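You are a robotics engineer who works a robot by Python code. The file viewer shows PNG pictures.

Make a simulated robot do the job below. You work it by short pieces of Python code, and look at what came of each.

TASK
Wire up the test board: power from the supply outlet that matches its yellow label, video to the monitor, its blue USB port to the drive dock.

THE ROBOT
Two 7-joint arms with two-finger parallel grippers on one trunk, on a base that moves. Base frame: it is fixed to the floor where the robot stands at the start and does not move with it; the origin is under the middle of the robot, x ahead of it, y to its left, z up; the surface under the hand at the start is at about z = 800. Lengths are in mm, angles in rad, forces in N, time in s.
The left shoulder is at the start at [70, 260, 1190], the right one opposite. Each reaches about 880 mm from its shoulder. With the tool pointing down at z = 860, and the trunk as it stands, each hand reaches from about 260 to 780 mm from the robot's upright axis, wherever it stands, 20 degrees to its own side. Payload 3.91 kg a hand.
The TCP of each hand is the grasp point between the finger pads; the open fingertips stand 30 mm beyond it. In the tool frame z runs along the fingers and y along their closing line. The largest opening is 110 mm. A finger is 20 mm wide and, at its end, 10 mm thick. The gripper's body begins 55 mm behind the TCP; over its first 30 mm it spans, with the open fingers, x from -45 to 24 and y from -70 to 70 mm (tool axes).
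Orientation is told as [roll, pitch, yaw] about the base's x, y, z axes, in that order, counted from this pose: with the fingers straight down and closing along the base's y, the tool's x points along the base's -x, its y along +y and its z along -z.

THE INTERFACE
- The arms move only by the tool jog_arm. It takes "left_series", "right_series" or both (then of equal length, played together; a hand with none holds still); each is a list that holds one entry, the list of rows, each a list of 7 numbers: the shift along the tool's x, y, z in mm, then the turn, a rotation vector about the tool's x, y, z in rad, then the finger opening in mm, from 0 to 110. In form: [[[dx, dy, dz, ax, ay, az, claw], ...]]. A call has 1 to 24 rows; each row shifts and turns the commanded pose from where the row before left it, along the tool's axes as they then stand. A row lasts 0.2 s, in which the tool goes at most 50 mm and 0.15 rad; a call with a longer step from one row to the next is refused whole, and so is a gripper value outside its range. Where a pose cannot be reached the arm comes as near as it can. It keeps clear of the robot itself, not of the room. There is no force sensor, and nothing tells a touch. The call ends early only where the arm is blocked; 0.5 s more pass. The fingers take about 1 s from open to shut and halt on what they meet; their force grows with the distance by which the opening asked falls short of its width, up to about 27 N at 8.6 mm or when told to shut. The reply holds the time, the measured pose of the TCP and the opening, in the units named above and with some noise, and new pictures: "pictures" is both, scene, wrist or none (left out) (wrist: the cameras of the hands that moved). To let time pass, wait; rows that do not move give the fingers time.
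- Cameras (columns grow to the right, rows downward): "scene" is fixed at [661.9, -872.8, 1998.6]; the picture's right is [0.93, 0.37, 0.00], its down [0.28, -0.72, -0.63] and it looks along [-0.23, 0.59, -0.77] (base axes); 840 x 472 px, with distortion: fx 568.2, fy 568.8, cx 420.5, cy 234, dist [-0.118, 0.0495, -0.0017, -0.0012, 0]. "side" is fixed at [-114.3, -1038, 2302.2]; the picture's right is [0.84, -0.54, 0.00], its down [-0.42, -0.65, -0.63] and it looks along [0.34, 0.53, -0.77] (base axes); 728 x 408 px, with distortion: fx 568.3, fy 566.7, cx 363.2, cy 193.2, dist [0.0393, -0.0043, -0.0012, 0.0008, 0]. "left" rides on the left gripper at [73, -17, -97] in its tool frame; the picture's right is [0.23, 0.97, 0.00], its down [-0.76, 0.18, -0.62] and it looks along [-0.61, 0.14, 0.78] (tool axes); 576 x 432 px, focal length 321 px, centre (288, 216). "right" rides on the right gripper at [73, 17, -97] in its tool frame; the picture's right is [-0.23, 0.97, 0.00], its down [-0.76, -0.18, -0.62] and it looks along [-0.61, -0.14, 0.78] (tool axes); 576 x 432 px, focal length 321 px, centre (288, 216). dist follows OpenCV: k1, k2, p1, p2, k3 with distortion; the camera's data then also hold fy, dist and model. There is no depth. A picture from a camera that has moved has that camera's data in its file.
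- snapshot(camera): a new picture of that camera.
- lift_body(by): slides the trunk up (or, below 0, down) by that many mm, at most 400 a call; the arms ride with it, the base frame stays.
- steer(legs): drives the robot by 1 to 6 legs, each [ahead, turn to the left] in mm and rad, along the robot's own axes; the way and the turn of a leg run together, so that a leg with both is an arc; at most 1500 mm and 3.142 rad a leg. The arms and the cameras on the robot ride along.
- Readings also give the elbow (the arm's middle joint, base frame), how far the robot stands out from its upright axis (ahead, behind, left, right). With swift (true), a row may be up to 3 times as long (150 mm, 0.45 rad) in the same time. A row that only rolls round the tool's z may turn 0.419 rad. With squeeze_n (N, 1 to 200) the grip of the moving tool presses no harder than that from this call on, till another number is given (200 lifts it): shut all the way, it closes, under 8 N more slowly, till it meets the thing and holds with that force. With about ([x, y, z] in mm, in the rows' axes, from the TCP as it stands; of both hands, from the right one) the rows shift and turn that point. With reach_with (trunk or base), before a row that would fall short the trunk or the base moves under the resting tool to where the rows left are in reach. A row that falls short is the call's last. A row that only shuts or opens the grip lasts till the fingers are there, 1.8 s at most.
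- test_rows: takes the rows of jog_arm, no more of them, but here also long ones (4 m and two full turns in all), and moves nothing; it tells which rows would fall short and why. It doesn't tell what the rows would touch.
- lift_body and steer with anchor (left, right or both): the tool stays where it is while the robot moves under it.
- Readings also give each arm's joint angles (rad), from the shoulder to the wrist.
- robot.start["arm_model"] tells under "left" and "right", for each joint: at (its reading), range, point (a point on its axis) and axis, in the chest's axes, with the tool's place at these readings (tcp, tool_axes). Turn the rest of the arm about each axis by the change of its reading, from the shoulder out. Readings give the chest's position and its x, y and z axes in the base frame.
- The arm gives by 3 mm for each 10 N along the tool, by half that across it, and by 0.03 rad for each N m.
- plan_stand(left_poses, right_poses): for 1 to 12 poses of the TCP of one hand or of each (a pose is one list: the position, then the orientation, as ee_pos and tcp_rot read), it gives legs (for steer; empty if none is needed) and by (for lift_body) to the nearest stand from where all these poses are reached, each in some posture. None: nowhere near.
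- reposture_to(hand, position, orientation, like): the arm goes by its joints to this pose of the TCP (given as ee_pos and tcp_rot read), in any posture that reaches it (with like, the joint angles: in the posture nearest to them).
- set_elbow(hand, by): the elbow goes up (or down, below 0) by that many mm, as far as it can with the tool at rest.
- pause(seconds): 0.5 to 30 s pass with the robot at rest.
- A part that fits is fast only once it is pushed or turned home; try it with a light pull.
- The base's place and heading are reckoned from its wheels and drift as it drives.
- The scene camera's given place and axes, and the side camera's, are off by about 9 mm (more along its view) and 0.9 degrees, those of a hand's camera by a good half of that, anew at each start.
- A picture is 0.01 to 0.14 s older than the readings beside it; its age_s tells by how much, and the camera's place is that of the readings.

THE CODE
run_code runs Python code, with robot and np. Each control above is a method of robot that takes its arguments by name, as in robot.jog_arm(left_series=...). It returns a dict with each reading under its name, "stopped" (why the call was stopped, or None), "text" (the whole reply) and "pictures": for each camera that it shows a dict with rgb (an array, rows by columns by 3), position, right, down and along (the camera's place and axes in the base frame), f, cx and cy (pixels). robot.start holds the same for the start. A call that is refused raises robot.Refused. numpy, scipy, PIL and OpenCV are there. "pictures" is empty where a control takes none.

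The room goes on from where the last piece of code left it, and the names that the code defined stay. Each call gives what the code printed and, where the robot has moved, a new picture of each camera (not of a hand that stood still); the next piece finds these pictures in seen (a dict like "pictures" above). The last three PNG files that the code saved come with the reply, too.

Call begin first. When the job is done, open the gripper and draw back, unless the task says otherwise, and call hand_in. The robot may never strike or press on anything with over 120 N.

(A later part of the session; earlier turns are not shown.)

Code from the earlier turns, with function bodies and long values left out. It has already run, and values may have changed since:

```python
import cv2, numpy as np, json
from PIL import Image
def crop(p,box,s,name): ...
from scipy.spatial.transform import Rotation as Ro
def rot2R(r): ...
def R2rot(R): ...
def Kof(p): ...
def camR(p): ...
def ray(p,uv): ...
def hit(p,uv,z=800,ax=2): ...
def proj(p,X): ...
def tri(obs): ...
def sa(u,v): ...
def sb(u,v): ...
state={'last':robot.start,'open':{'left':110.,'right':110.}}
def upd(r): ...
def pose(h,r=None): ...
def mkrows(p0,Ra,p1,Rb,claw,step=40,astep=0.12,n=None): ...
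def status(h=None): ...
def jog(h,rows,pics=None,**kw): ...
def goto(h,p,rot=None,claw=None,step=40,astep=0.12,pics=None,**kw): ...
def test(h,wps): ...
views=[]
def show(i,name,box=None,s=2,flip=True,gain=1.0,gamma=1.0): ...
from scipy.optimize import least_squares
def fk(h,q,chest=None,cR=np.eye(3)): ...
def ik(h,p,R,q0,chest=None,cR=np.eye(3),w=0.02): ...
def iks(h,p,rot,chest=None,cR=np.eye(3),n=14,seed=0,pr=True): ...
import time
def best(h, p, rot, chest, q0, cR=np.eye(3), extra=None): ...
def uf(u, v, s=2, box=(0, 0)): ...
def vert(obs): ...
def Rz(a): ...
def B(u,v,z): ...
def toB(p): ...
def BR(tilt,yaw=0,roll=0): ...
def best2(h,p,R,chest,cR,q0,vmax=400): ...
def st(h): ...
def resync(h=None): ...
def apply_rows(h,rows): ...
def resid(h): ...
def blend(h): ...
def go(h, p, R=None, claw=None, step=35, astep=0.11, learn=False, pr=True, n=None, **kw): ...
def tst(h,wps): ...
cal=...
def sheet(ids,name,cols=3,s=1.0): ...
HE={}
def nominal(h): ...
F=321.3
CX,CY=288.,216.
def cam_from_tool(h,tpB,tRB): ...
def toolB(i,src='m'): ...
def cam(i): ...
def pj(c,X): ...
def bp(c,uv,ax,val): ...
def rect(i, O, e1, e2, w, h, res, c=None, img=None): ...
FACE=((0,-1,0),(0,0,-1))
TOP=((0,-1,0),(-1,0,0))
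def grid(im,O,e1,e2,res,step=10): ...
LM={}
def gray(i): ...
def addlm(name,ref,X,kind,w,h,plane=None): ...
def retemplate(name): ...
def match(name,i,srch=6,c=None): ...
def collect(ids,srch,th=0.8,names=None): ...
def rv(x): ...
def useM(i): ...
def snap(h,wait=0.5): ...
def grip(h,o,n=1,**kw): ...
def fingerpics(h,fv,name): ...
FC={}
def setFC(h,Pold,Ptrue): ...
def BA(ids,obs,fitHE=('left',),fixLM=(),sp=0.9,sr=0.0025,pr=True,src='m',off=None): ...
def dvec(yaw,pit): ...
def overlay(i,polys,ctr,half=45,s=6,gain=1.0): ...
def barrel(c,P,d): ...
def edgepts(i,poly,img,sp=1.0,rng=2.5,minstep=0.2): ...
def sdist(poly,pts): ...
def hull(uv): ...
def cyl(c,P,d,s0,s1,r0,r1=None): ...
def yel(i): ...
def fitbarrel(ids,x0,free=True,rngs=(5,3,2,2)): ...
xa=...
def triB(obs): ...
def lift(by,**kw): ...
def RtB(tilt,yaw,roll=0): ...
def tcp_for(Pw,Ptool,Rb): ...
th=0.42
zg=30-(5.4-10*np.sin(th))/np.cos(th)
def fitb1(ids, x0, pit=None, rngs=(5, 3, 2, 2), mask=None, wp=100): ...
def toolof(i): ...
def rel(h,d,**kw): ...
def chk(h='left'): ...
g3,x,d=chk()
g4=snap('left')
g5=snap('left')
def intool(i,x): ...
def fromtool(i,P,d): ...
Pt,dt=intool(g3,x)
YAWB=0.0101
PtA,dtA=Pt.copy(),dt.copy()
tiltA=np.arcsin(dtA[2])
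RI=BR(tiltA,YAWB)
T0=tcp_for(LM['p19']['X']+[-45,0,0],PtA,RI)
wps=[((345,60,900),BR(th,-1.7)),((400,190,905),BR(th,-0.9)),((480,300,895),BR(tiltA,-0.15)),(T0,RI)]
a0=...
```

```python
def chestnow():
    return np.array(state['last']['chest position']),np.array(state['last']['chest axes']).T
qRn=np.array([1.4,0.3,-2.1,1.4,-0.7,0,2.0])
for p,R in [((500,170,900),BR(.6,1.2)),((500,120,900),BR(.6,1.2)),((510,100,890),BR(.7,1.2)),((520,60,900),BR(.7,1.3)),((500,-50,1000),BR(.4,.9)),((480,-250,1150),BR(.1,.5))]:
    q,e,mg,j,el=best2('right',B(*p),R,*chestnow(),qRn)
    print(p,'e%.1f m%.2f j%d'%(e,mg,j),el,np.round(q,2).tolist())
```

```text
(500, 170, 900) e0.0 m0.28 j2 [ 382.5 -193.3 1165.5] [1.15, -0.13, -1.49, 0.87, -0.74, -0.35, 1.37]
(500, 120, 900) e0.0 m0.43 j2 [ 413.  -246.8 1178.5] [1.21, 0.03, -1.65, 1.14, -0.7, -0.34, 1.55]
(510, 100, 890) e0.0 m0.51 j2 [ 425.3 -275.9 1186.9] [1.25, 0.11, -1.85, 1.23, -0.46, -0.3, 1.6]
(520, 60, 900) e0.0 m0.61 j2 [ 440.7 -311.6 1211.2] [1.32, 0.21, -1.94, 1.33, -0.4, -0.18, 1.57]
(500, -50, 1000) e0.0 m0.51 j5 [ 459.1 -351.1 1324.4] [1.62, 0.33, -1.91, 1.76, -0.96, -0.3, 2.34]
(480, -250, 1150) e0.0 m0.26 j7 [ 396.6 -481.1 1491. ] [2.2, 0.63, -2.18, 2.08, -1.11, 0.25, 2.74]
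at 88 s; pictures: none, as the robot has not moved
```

```python
resync('right')
tst('right',[((500,-300,1150),BR(.1,.7)),((500,-50,1000),BR(.4,1.0)),((510,110,900),BR(.65,1.2))])
qa=np.array(state['last']['right_joint angles'])
qb,e,mg,j,el=best2('right',B(470,-330,1150),BR(.1,.8),*chestnow(),qRn);print(np.round(qb,2).tolist(),e,mg)
for s_ in np.linspace(0,1,11):
    a,b,pts=fk('right',qa+(qb-qa)*s_);print(toB(a),toB(pts[3]),toB(pts[4]),toB(b[:,2])*10)
```

```text
test: right hand would fall short: row 3, 4, 5, 6 (row 3: joint 1, 2 at its end (1 is at the shoulder); short by 23.0 mm and 0.035 rad; another posture of the arm reaches the last pose; with reach_with the robot looks for a place from which the rows are in reach)
[2.27, 0.86, -2.23, 2.16, -1.17, 0.25, 2.29] 0.0013835944061148736 0.2945321239355405
[ 435.5 -540.7 1273.4] [ 198.5 -618.2 1574.1] [ 399.6 -509.1 1524.3] [ -0.  -0. -10.]
[ 412.3 -578.3 1241. ] [ 160.4 -670.4 1528.7] [ 373.  -578.2 1494.9] [ 0.4  1.3 -9.9]
[ 398.2 -584.  1195. ] [ 142.2 -707.7 1470.4] [ 358.5 -620.8 1447.4] [ 0.5  2.7 -9.6]
[ 395.9 -560.6 1148.4] [ 146.3 -728.5 1409.5] [ 360.2 -634.2 1394.7] [ 0.4  4.  -9.2]
[ 402.6 -515.5 1111.9] [ 171.2 -732.9 1356.3] [ 376.3 -620.  1349.3] [ 0.   5.  -8.7]
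[ 412.9 -459.1 1090.5] [ 211.9 -722.6 1319.8] [ 400.6 -583.8 1320.4] [-0.5  5.5 -8.3]
[ 422.3 -402.9 1083.7] [ 260.7 -700.3 1306. ] [ 424.8 -533.4 1311.7] [-1.1  5.5 -8.3]
[ 430.  -356.4 1087.8] [ 308.5 -669.8 1317.3] [ 442.3 -477.6 1321.7] [-1.4  4.9 -8.6]
[ 438.4 -326.8 1099.7] [ 346.4 -634.6 1352.5] [ 449.1 -424.3 1345.3] [-1.3  3.9 -9.1]
[ 451.3 -317.7 1119.1] [ 366.6 -598.3 1406.7] [ 445.2 -379.7 1376.9] [-0.6  2.4 -9.7]
[ 470. -330. 1150.] [ 364.  -563.6 1472.6] [ 432.8 -347.9 1412.6] [  0.7   0.7 -10. ]
at 88 s; pictures: scene, side
```

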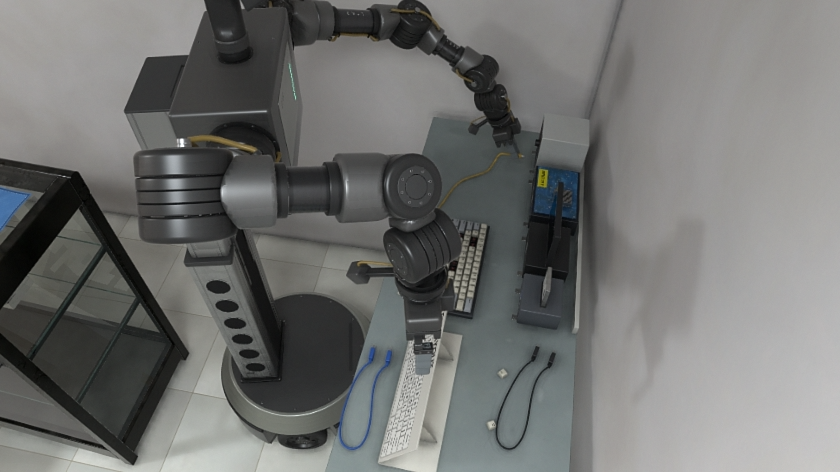

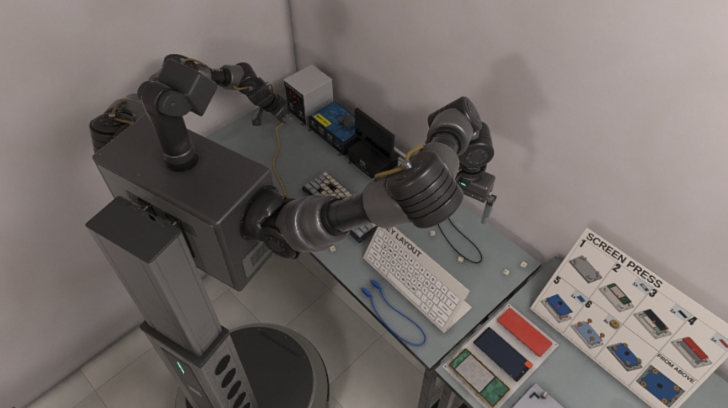

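```python
def repost(h,p,R,like):
    r=upd(robot.reposture_to(hand=h,position=[float(x) for x in B(*p)],orientation=[float(x) for x in R2rot(R)],like=[float(x) for x in like]))
    print(r['stopped']);resync(h);st(h)
try:
    repost('right',(480,-280,1150),BR(.1,.8),qb)
except robot.Refused as e: print('refused',e)
st('left')
```

```text
None
right B [ 479.8 -280.  1149.1] rpy [0.001, -0.103, 0.799] open 109.9 elbowB [ 388.6 -519.4 1470.1] q [2.17, 0.75, -2.11, 2.09, -1.19, 0.24, 2.36] chestz 1317.4 t 92.3
left B [532.5 347.7 867.8] rpy [-0.002, -0.471, 0.009] open 10.5 elbowB [ 212.3  368.1 1219.1] q [1.31, 0.47, -1.91, 0.97, -0.61, -0.07, 1.83] chestz 1317.4 t 92.3
at 92 s; pictures: scene, right, side
```

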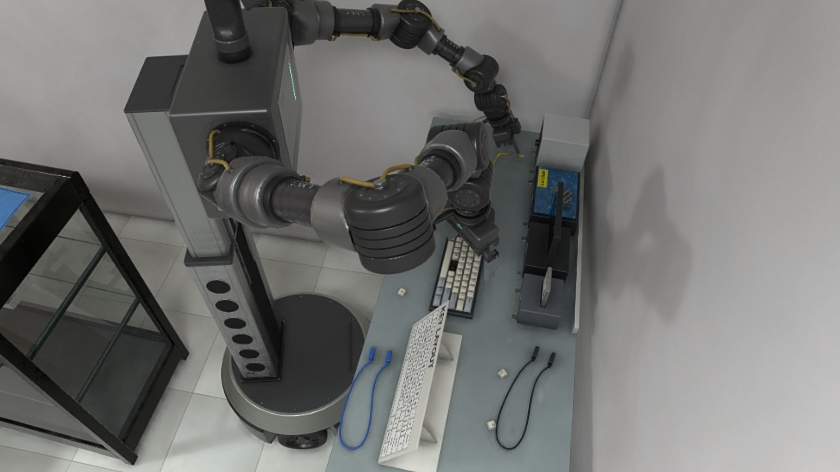

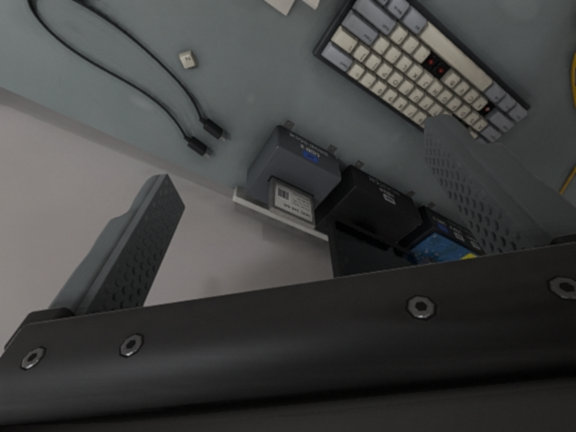

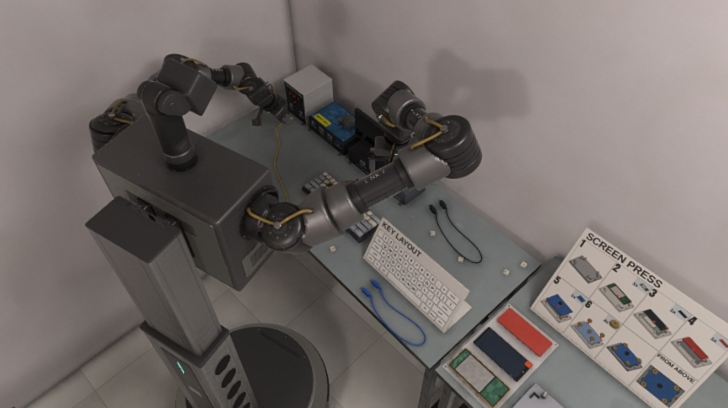

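```python
calR=[]
wps=[((510,-170,1020),BR(.15,.5)),((525,-150,915),BR(.4,.25)),((540,-100,895),BR(.45,.0)),((540,-20,895),BR(.45,.0)),((525,10,930),BR(.3,.5,.2)),((535,110,905),BR(.45,.1)),((525,90,940),BR(.25,.3,-.2)),((520,100,920),BR(.45,.75)),((510,110,900),BR(.65,1.2))]
for p,R in wps:
    if not tst('right',[(p,R)]): continue
    go('right',p,R,learn=True);calR.append(snap('right'))
sheet(calR,'a.png')
```

```text
test: every row is in reach
right cmd [ 510. -170. 1020.] res [0.3 0.7 3.2] mrad [-4.9  0.7  0.4] open 109.9 elb [ 453.2 -395.  1391. ] q [1.82, 0.44, -2.11, 1.83, -1.04, -0.02, 2.72] cz 1317.8
test: every row is in reach
right cmd [ 525. -150.  915.] res [ 1.1  0.  -1.5] mrad [0.4 2.2 2.4] open 109.9 elb [ 453.7 -384.5 1273.7] q [1.48, 0.41, -2.02, 1.72, -0.99, -0.55, 2.87] cz 1323.1
test: every row is in reach
right cmd [ 540. -100.  895.] res [-0.5 -0.9  2. ] mrad [ 0.9  2.  -0.6] open 109.9 elb [ 437.6 -328.7 1204.4] q [1.26, 0.27, -1.71, 1.46, -1.26, -0.71, 3.01] cz 1322.6
test: every row is in reach
right cmd [540. -20. 895.] res [-0.9 -0.1 -0.8] mrad [-0.  1.  1.] open 109.9 elb [ 420.4 -249.6 1201.4] q [1.25, 0.05, -1.68, 1.17, -1.24, -0.68, 2.93] cz 1322.4
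test: every row is in reach
right cmd [525.  10. 930.] res [-0.4 -2.3 -0.3] mrad [ 1.1 -4.  -0.3] open 109.9 elb [ 440.6 -299.9 1226.6] q [1.32, 0.19, -1.65, 1.3, -1.02, -0.29, 2.34] cz 1322.9
test: every row is in reach
right cmd [535. 110. 905.] res [-1.6 -1.6  1.1] mrad [-1.6 -2.2 -1.9] open 109.9 elb [ 348.8 -119.4 1214.7] q [1.26, -0.35, -1.69, 0.53, -1.07, -0.53, 2.57] cz 1323.2
test: every row is in reach
right cmd [525.  90. 940.] res [ 0.2 -0.9 -1.3] mrad [-1.5  1.6 -2.2] open 109.9 elb [ 338.3 -105.7 1224.3] q [1.22, -0.41, -0.96, 0.26, -1.11, -1.07, 1.86] cz 1323.2
test: every row is in reach
right cmd [520. 100. 920.] res [ 0.6 -0.4 -1.7] mrad [-4.7 -1.6 -0.2] open 109.9 elb [ 381.6 -217.3 1144.7] q [1.04, -0.07, -1.12, 0.99, -1.06, -0.84, 1.66] cz 1321.2
test: every row is in reach
right cmd [510. 110. 900.] res [ 0.9  0.3 -1.4] mrad [ 1.6 -1.5 -3.6] open 109.9 elb [ 387.  -269.9 1121.8] q [0.99, 0.07, -1.26, 1.12, -0.76, -0.51, 1.18] cz 1321.2
at 109 s; pictures: scene, right, side, a.png
```

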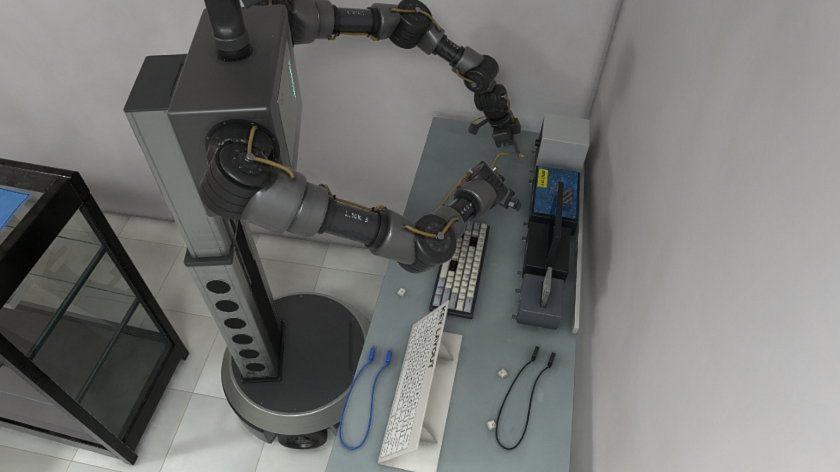

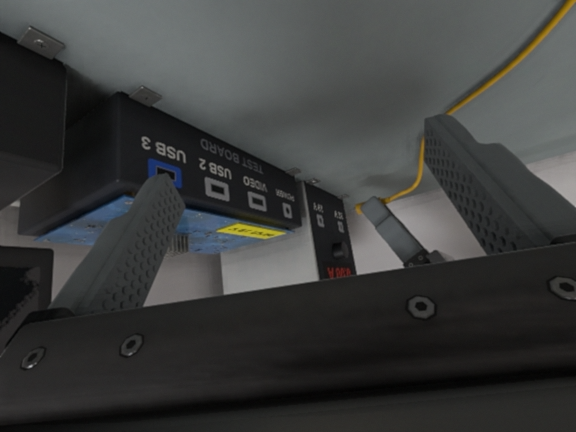

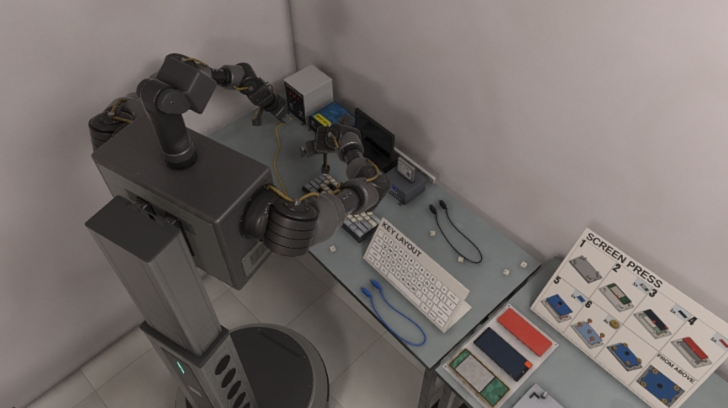

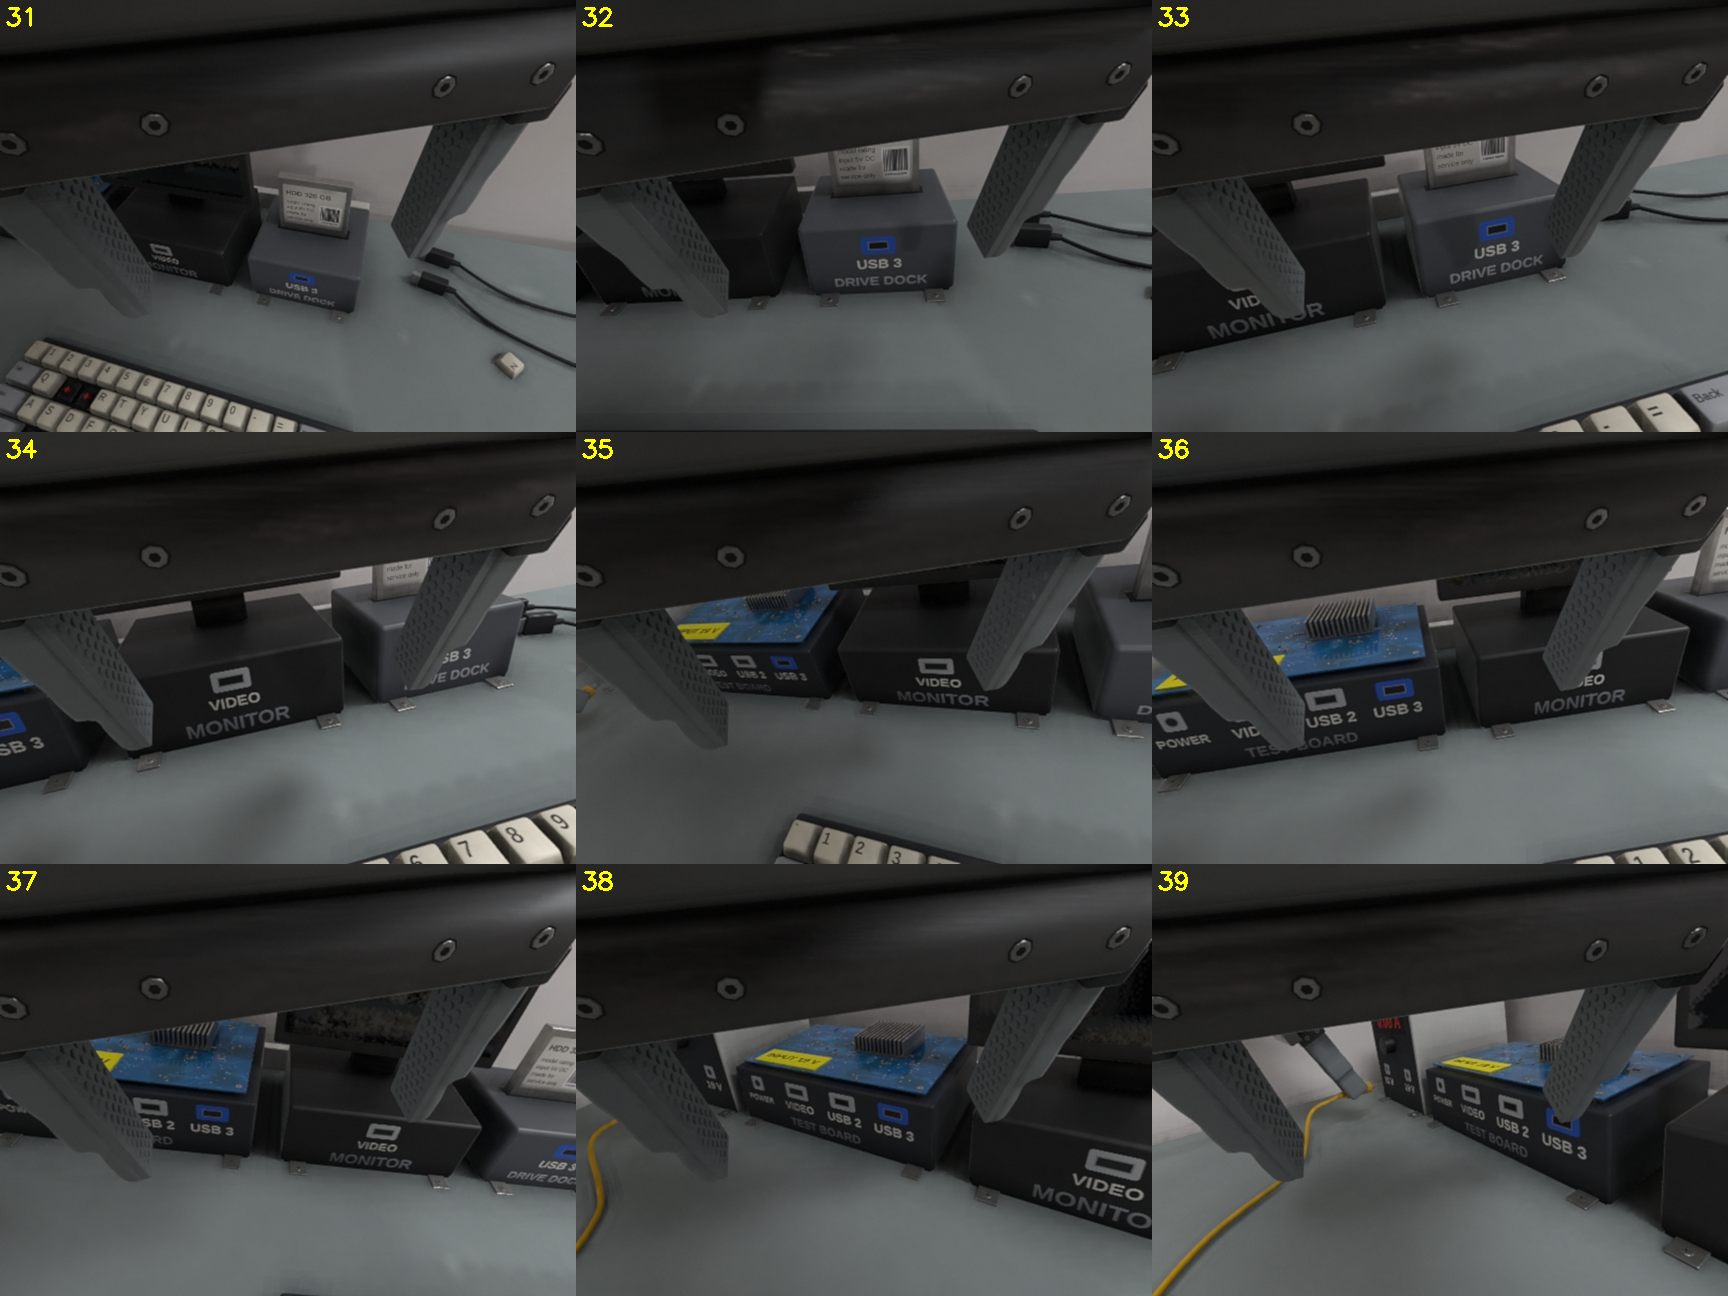

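```python
fvR={}
for o in (110,80,50,26,15):
    grip('right',o);fvR[o]=snap('right');views[fvR[o]]['o']=state['last']['right_opening']
grip('right',110)
fingerpics('right',fvR,'c.png')
O=(612,-40,850)
Image.fromarray(np.vstack([grid(rect(i,O,*FACE,340,100,0.25),O,*FACE,0.25) for i in (32,34,35)])).save('a.png')
O=(604,130,801.5)
Image.fromarray(np.clip(1.3*np.vstack([grid(rect(i,O,*TOP,640,40,0.35),O,*TOP,0.35,20) for i in (7,8,11,12,32,34,35,37)]),0,255).astype(np.uint8)).save('b.png')
```

```text
right opening 109.9
right opening 79.8
right opening 50.0
right opening 25.7
right opening 14.8
right opening 110.1
at 116 s; pictures: scene, side, c.png, a.png, b.png
```

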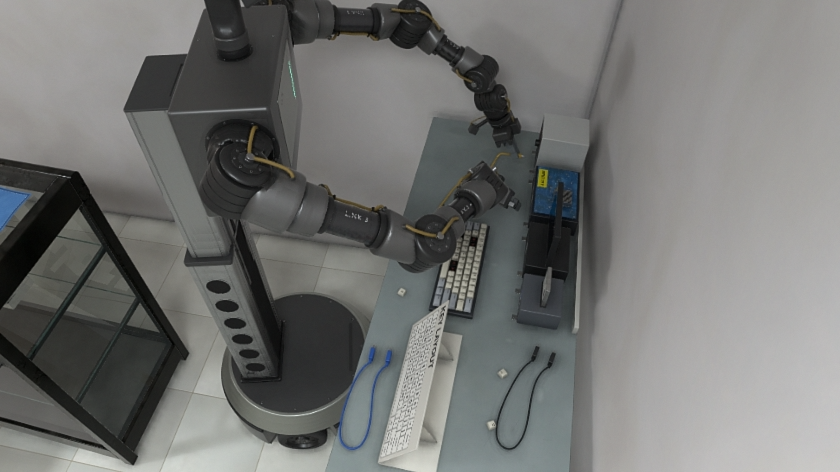

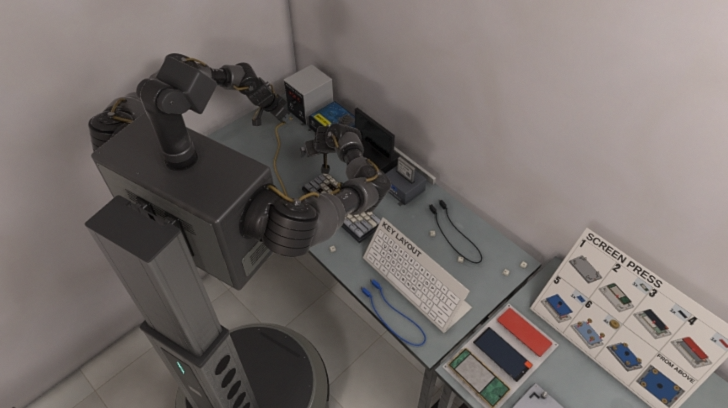

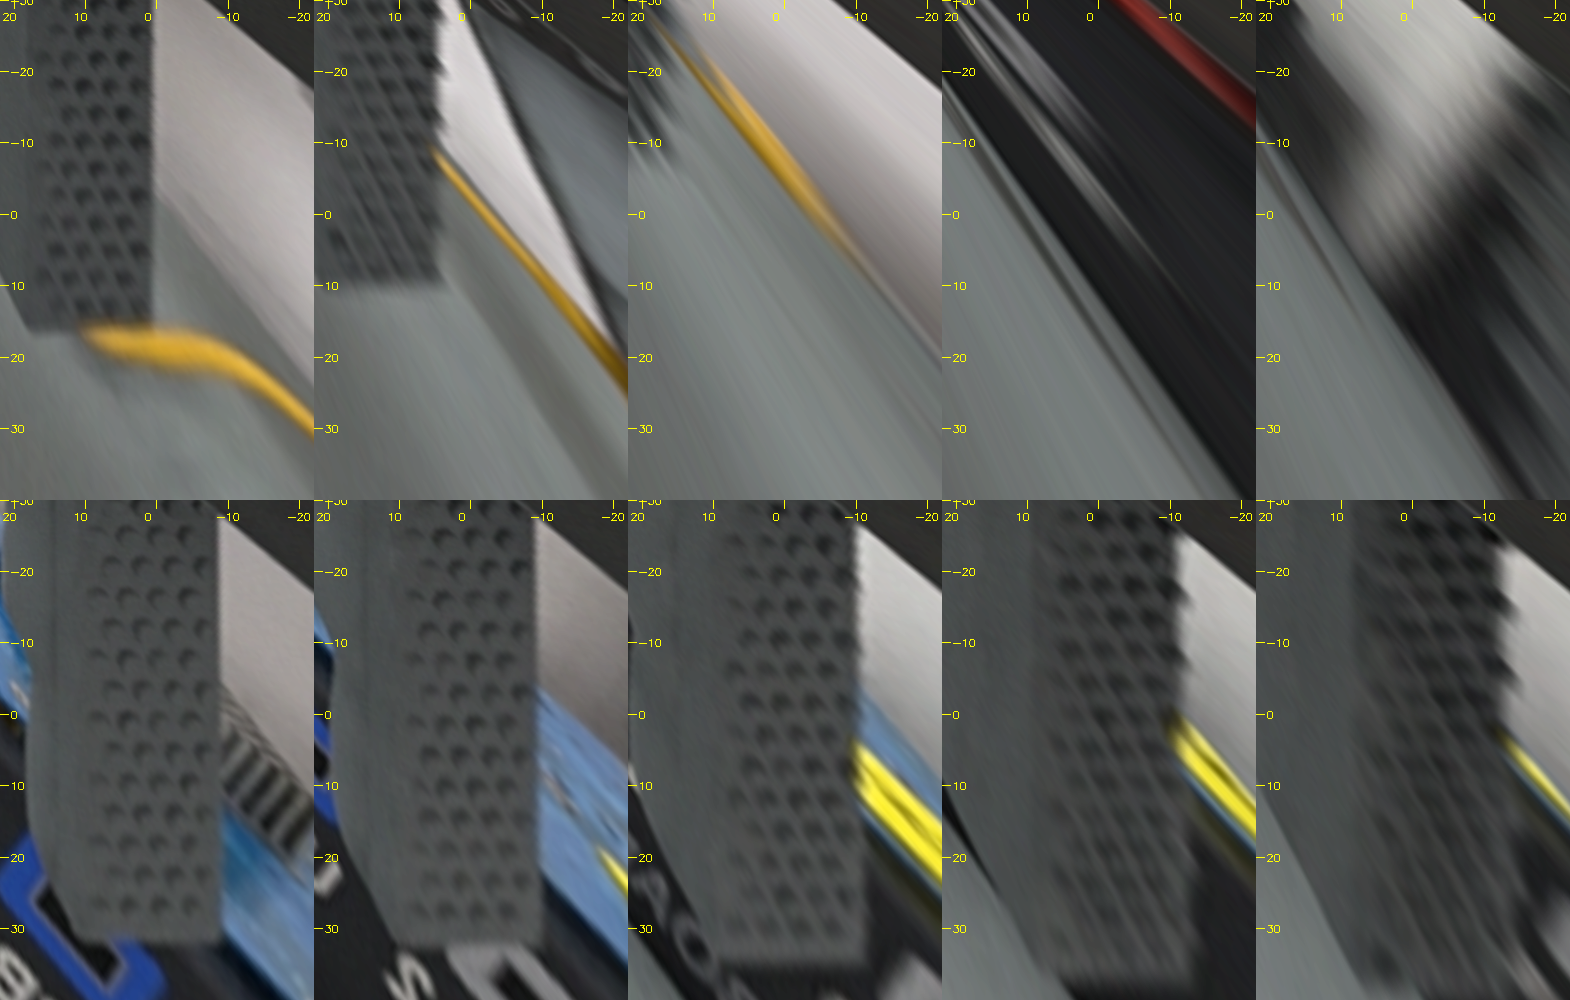

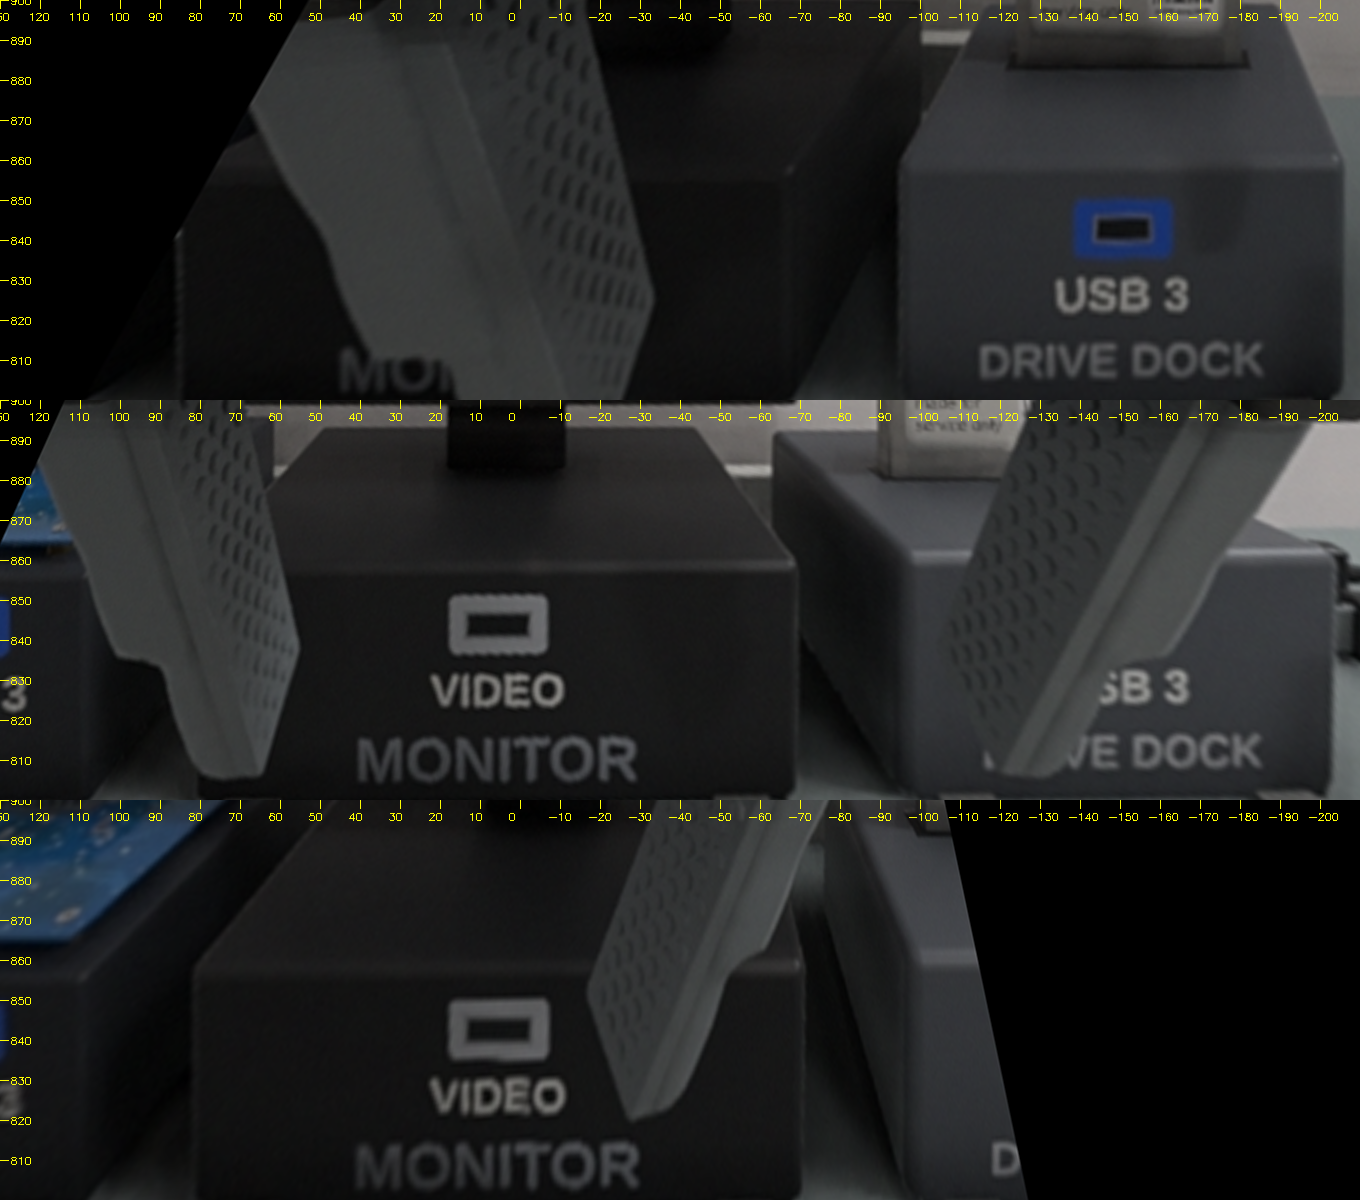

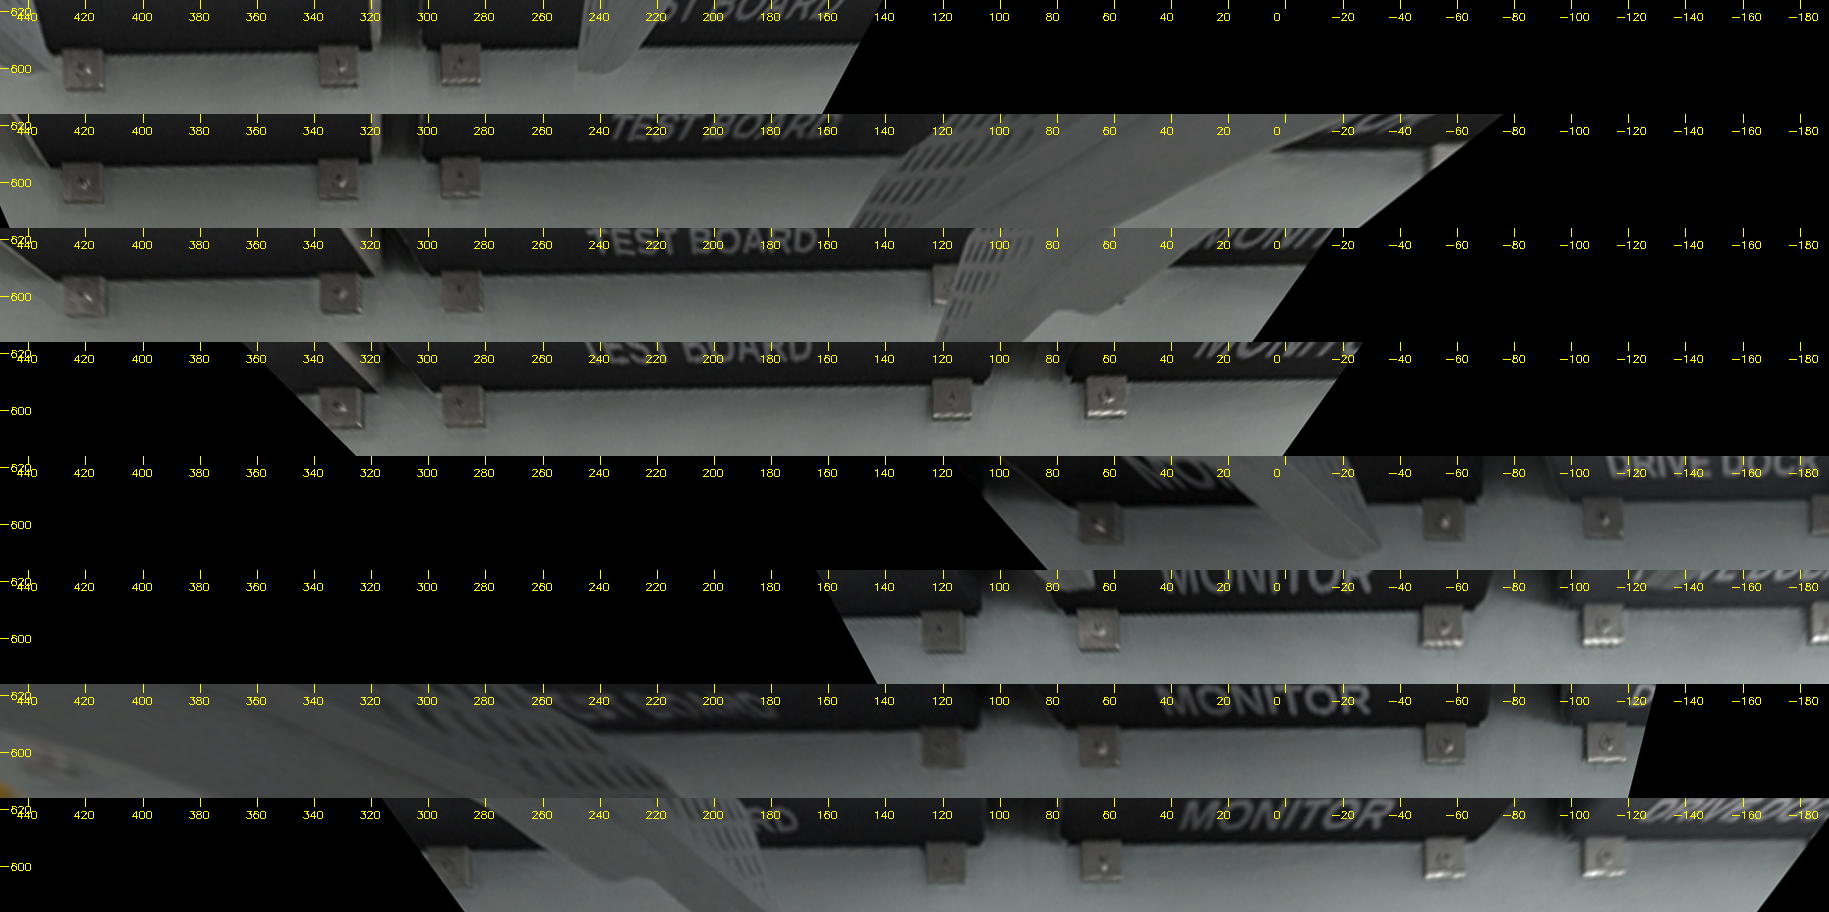

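```python
FP={}
rd=[(110,-1,-9.2,31.8),(79.8,-1,-9.7,32.6),(50,-1,-11,34.6),(25.7,-1,-12.7,37.3),(110,1,0.5,16.6),(79.8,1,4.5,9.8)]
FP['right']=(np.array([pj(nominal('right'),(x,sg*o/2,z)) for o,sg,x,z in rd]),np.array([(-9.55,sg*(o/2+.7),29.6) for o,sg,x,z in rd]))
def BA(ids,obs,fitHE=('left','right'),fixLM=(),sp=0.9,sr=0.0025,pr=True,src='m'):
    names=sorted({o[1] for o in obs}-set(fixLM));ni={n:k for k,n in enumerate(names)};vi={i:k for k,i in enumerate(ids)}
    nh=6*len(fitHE);nv=6*len(ids)
    NOM={h:nominal(h) for h in fitHE}
    tools=[toolB(i,src) for i in ids];TP=np.array([t[0] for t in tools]);TR=np.array([t[1] for t in tools])
    oi=np.array([vi[o[0]] for o in obs]);ouv=np.array([o[2] for o in obs]);ow=np.array([1/(0.08+2*(1-o[3])) for o in obs])
    alln=names+sorted({o[1] for o in obs}&set(fixLM));oj=np.array([alln.index(o[1]) for o in obs]);FX=np.array([LM[n]['X'] for n in alln[len(names):]]).reshape(-1,3)
    def unpack(x):
        he=dict(HE)
        for k,h in enumerate(fitHE): he[h]=(NOM[h][0]+x[6*k:6*k+3],rv(x[6*k+3:6*k+6]/100)@NOM[h][1])
        d=x[nh:nh+nv].reshape(-1,6);tp=TP+d[:,:3];tR=rv(d[:,3:]/100)@TR
        t=np.array([he[views[i]['hand']][0] for i in ids]);Rc=np.array([he[views[i]['hand']][1] for i in ids])
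        return he,tp+np.einsum('nij,nj->ni',tR,t),Rc@tR.transpose(0,2,1),tp,tR,x[nh+nv:].reshape(-1,3)
    def f(x):
        he,Cp,CR,tp,tR,Xs=unpack(x);X=np.r_[Xs,FX][oj]
        y=np.einsum('nij,nj->ni',CR[oi],X-Cp[oi]);e=(np.c_[F*y[:,0]/y[:,2]+CX,F*y[:,1]/y[:,2]+CY]-ouv)*ow[:,None]
        en=np.linalg.norm(e,axis=1,keepdims=True)+1e-9;e=e*np.sqrt(np.log1p((en/2)**2))*2/en
        d=x[nh:nh+nv].reshape(-1,6)/np.array([sp]*3+[sr*100]*3)
        hh=x[:nh].reshape(-1,6)/np.array([4]*3+[.8]*3)
        fc=[((FC[h][0]@he[h][1]+he[h][0]-FC[h][1])/0.3).ravel() for h in fitHE if h in FC]
        fp=[((pj(he[h],FP[h][1])-FP[h][0])/0.4).ravel() for h in fitHE if h in FP]
        return np.concatenate([e.ravel(),d.ravel(),hh.ravel()]+fc+fp)
    x0=np.r_[np.zeros(nh+nv),np.array([LM[n]['X'] for n in names]).ravel()]
    s=least_squares(f,x0,max_nfev=40)
    he,Cp,CR,tp,tR,Xs=unpack(s.x)
    for h in fitHE: HE[h]=he[h]
    for k,i in enumerate(ids): views[i]['cam']=(Cp[k],CR[k]);views[i]['tool']=(tp[k],tR[k])
    for n in names: LM[n]['X']=Xs[ni[n]]
    err=np.array([np.linalg.norm(pj(cam(o[0]),LM[o[1]]['X'])-o[2]) for o in obs])
    if pr:
        cov=np.linalg.pinv(s.jac.T@s.jac)
        with np.printoptions(precision=2): print('HE',s.x[:nh],'sd',np.sqrt(np.diag(cov))[:nh],'px med %.2f max %.2f n %d'%(np.median(err),err.max(),len(obs)))
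    return err
for n,(v,z,w,h) in dict(pm=(5.3,844,29,19),tMV=(5.5,827.5,36,13),tM1=(25,810,34,14),tM2=(-13,810,38,14)).items(): addlm(n,34,(612,v,z),FACE,w,h)
for n,(v,z,w,h) in dict(pd=(-151,843,29,19),tD=(-150.5,826,37,13),tD1=(-131,810,36,13),tD2=(-168,810,40,13)).items(): addlm(n,32,(612,v,z),FACE,w,h)
addlm('t12a',7,(607.4,415,827.2),FACE,16,13)
allv=cal+calR+[a0]
def good(obs): return [o for o in obs if o[3]>(0.93 if LM[o[1]]['kind'] is FACE else 0.85)]
obs=good(collect(allv,6))
t=time.time()
for it in range(2):
    BA(allv,obs)
    for n in LM: retemplate(n)
    obs=good(collect(allv,3))
err=BA(allv,obs)
for n in LM: print(n,LM[n]['X'],sum(o[1]==n for o in obs))
for i in allv:
    tp,tR=views[i]['tool'];p,R=toolB(i,'m');print(i,sum(o[0]==i for o in obs),tp-p,1000*Ro.from_matrix(tR@R.T).as_rotvec())
print(pj(HE['right'],FP['right'][1])-FP['right'][0],time.time()-t)
```

```text
HE [-4.92 -1.94  4.01  0.77 -0.53 -0.06 -3.71 -2.27  1.75 -0.42  0.5   0.31] sd [0.31 0.27 0.25 0.22 0.16 0.13 0.32 0.35 0.28 0.23 0.21 0.13] px med 0.02 max 0.25 n 198
HE [-4.94 -1.96  4.    0.75 -0.55 -0.07 -3.78 -2.13  1.74 -0.45  0.6   0.32] sd [0.3  0.26 0.24 0.21 0.16 0.12 0.29 0.31 0.27 0.21 0.18 0.12] px med 0.02 max 0.23 n 207
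HE [-4.93 -1.96  4.    0.75 -0.54 -0.07 -3.78 -2.12  1.74 -0.45  0.6   0.32] sd [0.3  0.26 0.24 0.21 0.16 0.12 0.29 0.31 0.27 0.21 0.18 0.12] px med 0.02 max 0.23 n 208
p12 [607.8 407.  844.1] 7
p19 [608.4 347.  844. ] 5
pw [609.1 274.8 844.3] 14
pv [609.5 226.7 844.2] 13
pu2 [610.  178.6 844.6] 14
pu3 [610.4 133.8 844.5] 11
t12 [607.9 406.5 827.2] 6
t19 [608.5 346.5 827.5] 6
tPO [609.2 274.8 827.4] 10
tVI [609.6 226.7 827.2] 9
tU2 [610.  178.5 827.2] 9
tU3 [610.5 133.8 827. ] 9
tTE [609.7 227.2 810.8] 9
tBO [610.  186.3 810.8] 10
lL [630.7 269.1 864.5] 12
lR [630.8 224.1 864.6] 13
c3 [663.2 222.5 863.3] 7
c4 [674.4 251.8 863.1] 5
c5 [707.7 217.6 863.5] 6
pm [611.9   2.6 844.8] 4
tMV [612.    2.7 828.5] 4
tM1 [611.8  21.8 811.3] 9
tM2 [612.2 -15.6 811. ] 5
pd [ 613.4 -153.7  845. ] 3
tD [ 613.8 -153.2  827.9] 2
tD1 [ 613.8 -134.1  812. ] 3
tD2 [ 614.1 -170.6  811.9] 3
t12a [-3683.1 -2075.4  3499.6] 0
3 10 [ 0.3 -0.7  0.3] [ 2.4 -0.6 -5.4]
4 11 [ 1.4  0.  -0.8] [-0.6 -0.6  1.6]
5 12 [-0.2 -0.2  0.1] [0.3 0.1 1.1]
6 8 [-0.3  1.2  0.5] [ 0.2 -0.3  0.4]
7 8 [ 0.8 -0.7 -0. ] [ 0.3 -0.7  0.5]
8 13 [ 1.  -0.1  0.3] [-1.3 -0.4  0.6]
9 16 [-0.3 -0.6 -0.2] [0.1 0.6 1.7]
10 18 [-0.6 -0.3 -0.5] [-1.   1.  -0.3]
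11 19 [-0.5  0.7  0.4] [ 0.8  0.2 -1.2]
12 10 [-1.2  0.6 -0.1] [-0.9  0.8 -0.3]
13 11 [ 0.6 -1.8 -0.4] [-1.7 -0.4  0.2]
14 13 [-0.7  0.5  0.9] [ 0.6 -0.5  0.5]
31 2 [ 0.5 -0.   0. ] [-0.4 -0.8 -0.3]
32 4 [ 0.3 -0.1  1. ] [-0.1 -0.4 -0.2]
33 5 [ 0.   0.1 -0.6] [ 0.5 -0.3  0.2]
34 5 [-0.7  0.6  0.1] [ 0.4  0.6 -0.3]
35 7 [ 0.4 -0.2 -0.5] [-0.8  0.5 -1.4]
36 6 [-0.8 -0.7 -0.3] [ 0.4  0.6 -0.8]
37 8 [ 0.2  0.8 -0.5] [-0.1 -0.6  1.5]
38 10 [-0.2  0.1  0.1] [-0.9 -0.1  0.5]
39 6 [-0.4  0.1  0.2] [-0.5 -0.1  1.6]
30 6 [0.4 0.6 0.2] [-0.1  0.3  0.4]
[[-0.1 -0.1]
 [ 0.1 -0. ]
 [-0.   0. ]
 [ 0.1  0.1]
 [ 0.2  0.4]
 [-0.3 -0.4]] 8.677170991897583
at 116 s; pictures: none, as the robot has not moved
```

```python
LM.pop('t12a');addlm('t12a',7,(607.8,413.5,827.2),FACE,16,13)
obsAll=[o for o in obs if o[1] in LM]
PORT={};ims=[]
for n in ('p19','pw','pv','pm','pu3','pd'):
    ids=[o[0] for o in obsAll if o[1]==n and o[3]>0.97]
    ids=sorted(ids,key=lambda i:np.linalg.norm(cam(i)[0]-LM[n]['X'])/abs((cam(i)[0]-LM[n]['X'])[0]/np.linalg.norm(cam(i)[0]-LM[n]['X']))**2)[:4]
    av=np.mean([rect(i,LM[n]['X'],*FACE,34,24,0.06).astype(np.float32) for i in ids],0)
    g=av.mean(2).astype(np.float32) if n not in('pu3','pd') else av[...,2].copy()
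    H,W=g.shape;m=35 if n not in('p19','pw') else 35;mx=m if n not in('p19','pw') else 115
    T=g[::-1,::-1][m:-m,mx:-mx].copy();r=cv2.matchTemplate(g,T,cv2.TM_CCOEFF_NORMED);y,x=np.unravel_index(r.argmax(),r.shape)
    dx,dy=(x-mx)/2*0.06,(y-m)/2*0.06
    PORT[n]=LM[n]['X']+np.array([0,-dx,-dy])
    with np.printoptions(precision=2): print(n,ids,round(dx,2),round(dy,2),r.max(),PORT[n])
    ims.append(grid(np.clip(av*1.8,0,255).astype(np.uint8),(0,dx,dy),*FACE,0.06,2))
Image.fromarray(np.vstack([np.hstack(ims[:3]),np.hstack(ims[3:])])).save('a.png')
```

```text
p19 [7, 11, 9, 14] 0.18 -0.21 0.986441 [608.39 346.84 844.19]
pw [30, 6, 7, 8] 0.03 0.0 0.9964725 [609.07 274.75 844.31]
pv [6, 5, 30, 9] -0.06 -0.18 0.99410033 [609.54 226.76 844.4 ]
pm [34, 35, 37] -0.06 0.18 0.98160535 [611.88   2.61 844.65]
pu3 [12, 36, 9, 11] 0.12 -0.06 0.99411684 [610.4  133.65 844.58]
pd [33, 32] -0.24 0.21 0.9956535 [ 613.41 -153.42  844.81]
at 116 s; pictures: a.png
```

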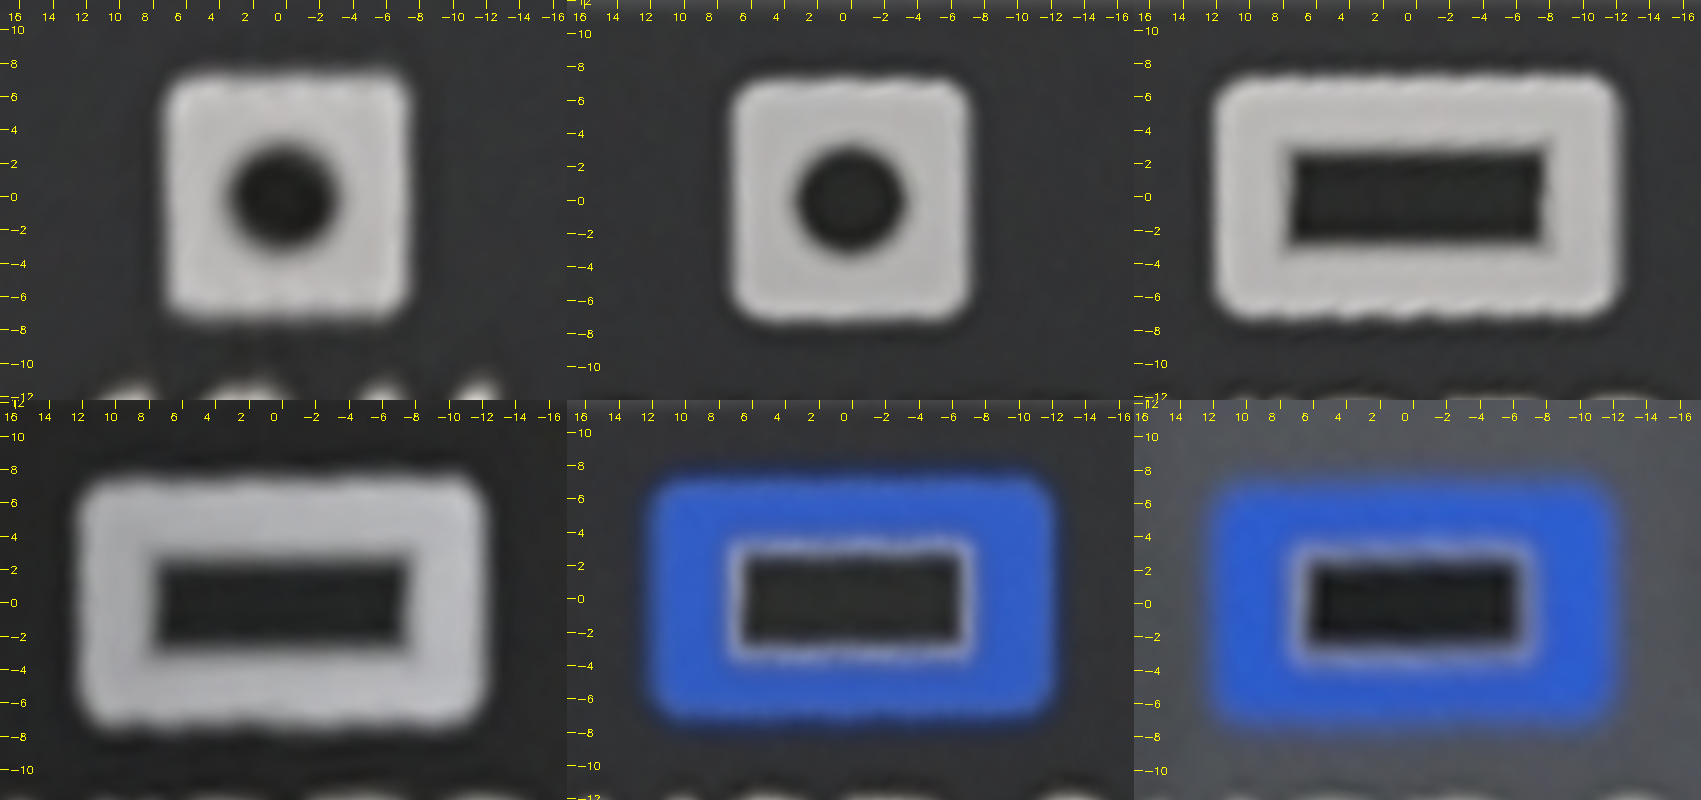

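```python
WOFF={'p':np.zeros(3),'R':np.eye(3)}   # map <- odometry correction, for later base moves
def localize(i,pr=True,names=None,sp=0.9,sr=0.0025,srch=(5,2.5)):
    h=views[i]['hand'];tp0,tR0=toolB(i,'m');tp0=WOFF['R']@tp0+WOFF['p'];tR0=WOFF['R']@tR0
    views[i]['cam']=cam_from_tool(h,tp0,tR0);x=np.zeros(6)
    for sr_ in srch:
        ob=good(collect([i],sr_,names=names))
        if not ob: print('no landmarks');return 0
        X=np.array([LM[o[1]]['X'] for o in ob]);uv=np.array([o[2] for o in ob]);w=np.array([1/(0.1+2*(1-o[3])) for o in ob])
        def f(x):
            c=cam_from_tool(h,tp0+x[:3],rv(x[3:]/100)@tR0);e=(pj(c,X)-uv)*w[:,None]
            en=np.linalg.norm(e,axis=1,keepdims=True)+1e-9;e=e*np.sqrt(np.log1p((en/2)**2))*2/en
            return np.r_[e.ravel(),x[:3]/sp,x[3:]/(100*sr)]
        def f0(x):
            c=cam_from_tool(h,tp0+x[:3],rv(x[3:]/100)@tR0);return np.r_[((pj(c,X)-uv)*w[:,None]).ravel()*.3,x[:3]/sp,x[3:]/(100*sr)]
        x=least_squares(f0,x,loss='soft_l1').x;x=least_squares(f,x).x
        views[i]['cam']=cam_from_tool(h,tp0+x[:3],rv(x[3:]/100)@tR0)
    e=np.linalg.norm(pj(cam(i),X)-uv,axis=1)
    if pr: print(' loc',i,h,[o[1] for o in ob],'maxerr %.2f'%e.max(),'d',x[:3],x[3:]*10)
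    return len(ob)
NRM=dvec(YAWB,0)
def prep(P):  # offsets in the face's axes
    return Rz(YAWB).T@P
T1=tcp_for(PORT['p19']-19.5*NRM,PtA,RI)
go('left',T1+[0,0,1.0],RI,step=10)
go('right',(525,160,890),BR(.65,1.25),step=20)
iL=snap('left');iR=snap('right');localize(iL);localize(iR)
def plugview(ids,P,d,name,half=(60,35),model=None,gain=1.3):
    model=model or barrel
    Image.fromarray(np.hstack([overlay(i,model(cam(i),P,d),pj(cam(i),P),hf,420//hf,gain)[:840,:840] for i,hf in zip(ids,half)])).save(name)
x=fromtool(iL,PtA,dtA)
with np.printoptions(precision=3): print(x,prep(x[:3]-PORT['p19']))
plugview([iL,iR],x[:3],dvec(x[3],x[4]),'a.png')
```

```text
left cmd [559.3 346.3 870.9] res [-0.1  0.7 -1.2] mrad [-1.8 -2.5 -2. ] open 10.5 elb [ 229.9  336.3 1214.6] q [1.3, 0.37, -1.92, 0.78, -0.62, 0.03, 1.8] cz 1321.2
right cmd [525. 160. 890.] res [ 0.2  0.1 -2.8] mrad [ 0.1  6.7 -4.2] open 110.1 elb [ 375.3 -200.3 1145.6] q [1.05, -0.12, -1.28, 0.74, -0.71, -0.33, 1.03] cz 1321.2
 loc 45 left ['p12', 'pw', 't12', 'tPO', 'tVI', 'tTE', 'lL', 't12a'] maxerr 0.10 d [-0.9 -0.2  0. ] [-0.6  1.2 -0.6]
 loc 46 right ['pw', 'pv', 'pu3', 'tVI', 'tU2', 'tU3', 'tTE', 'tBO'] maxerr 0.07 d [ 0.8 -0.3  0.4] [-0.3 -0.6 -0.4]
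[588.553 346.533 844.332   0.008   0.003] [-19.838  -0.108   0.144]
at 119 s; pictures: scene, right, left, side, a.png
```

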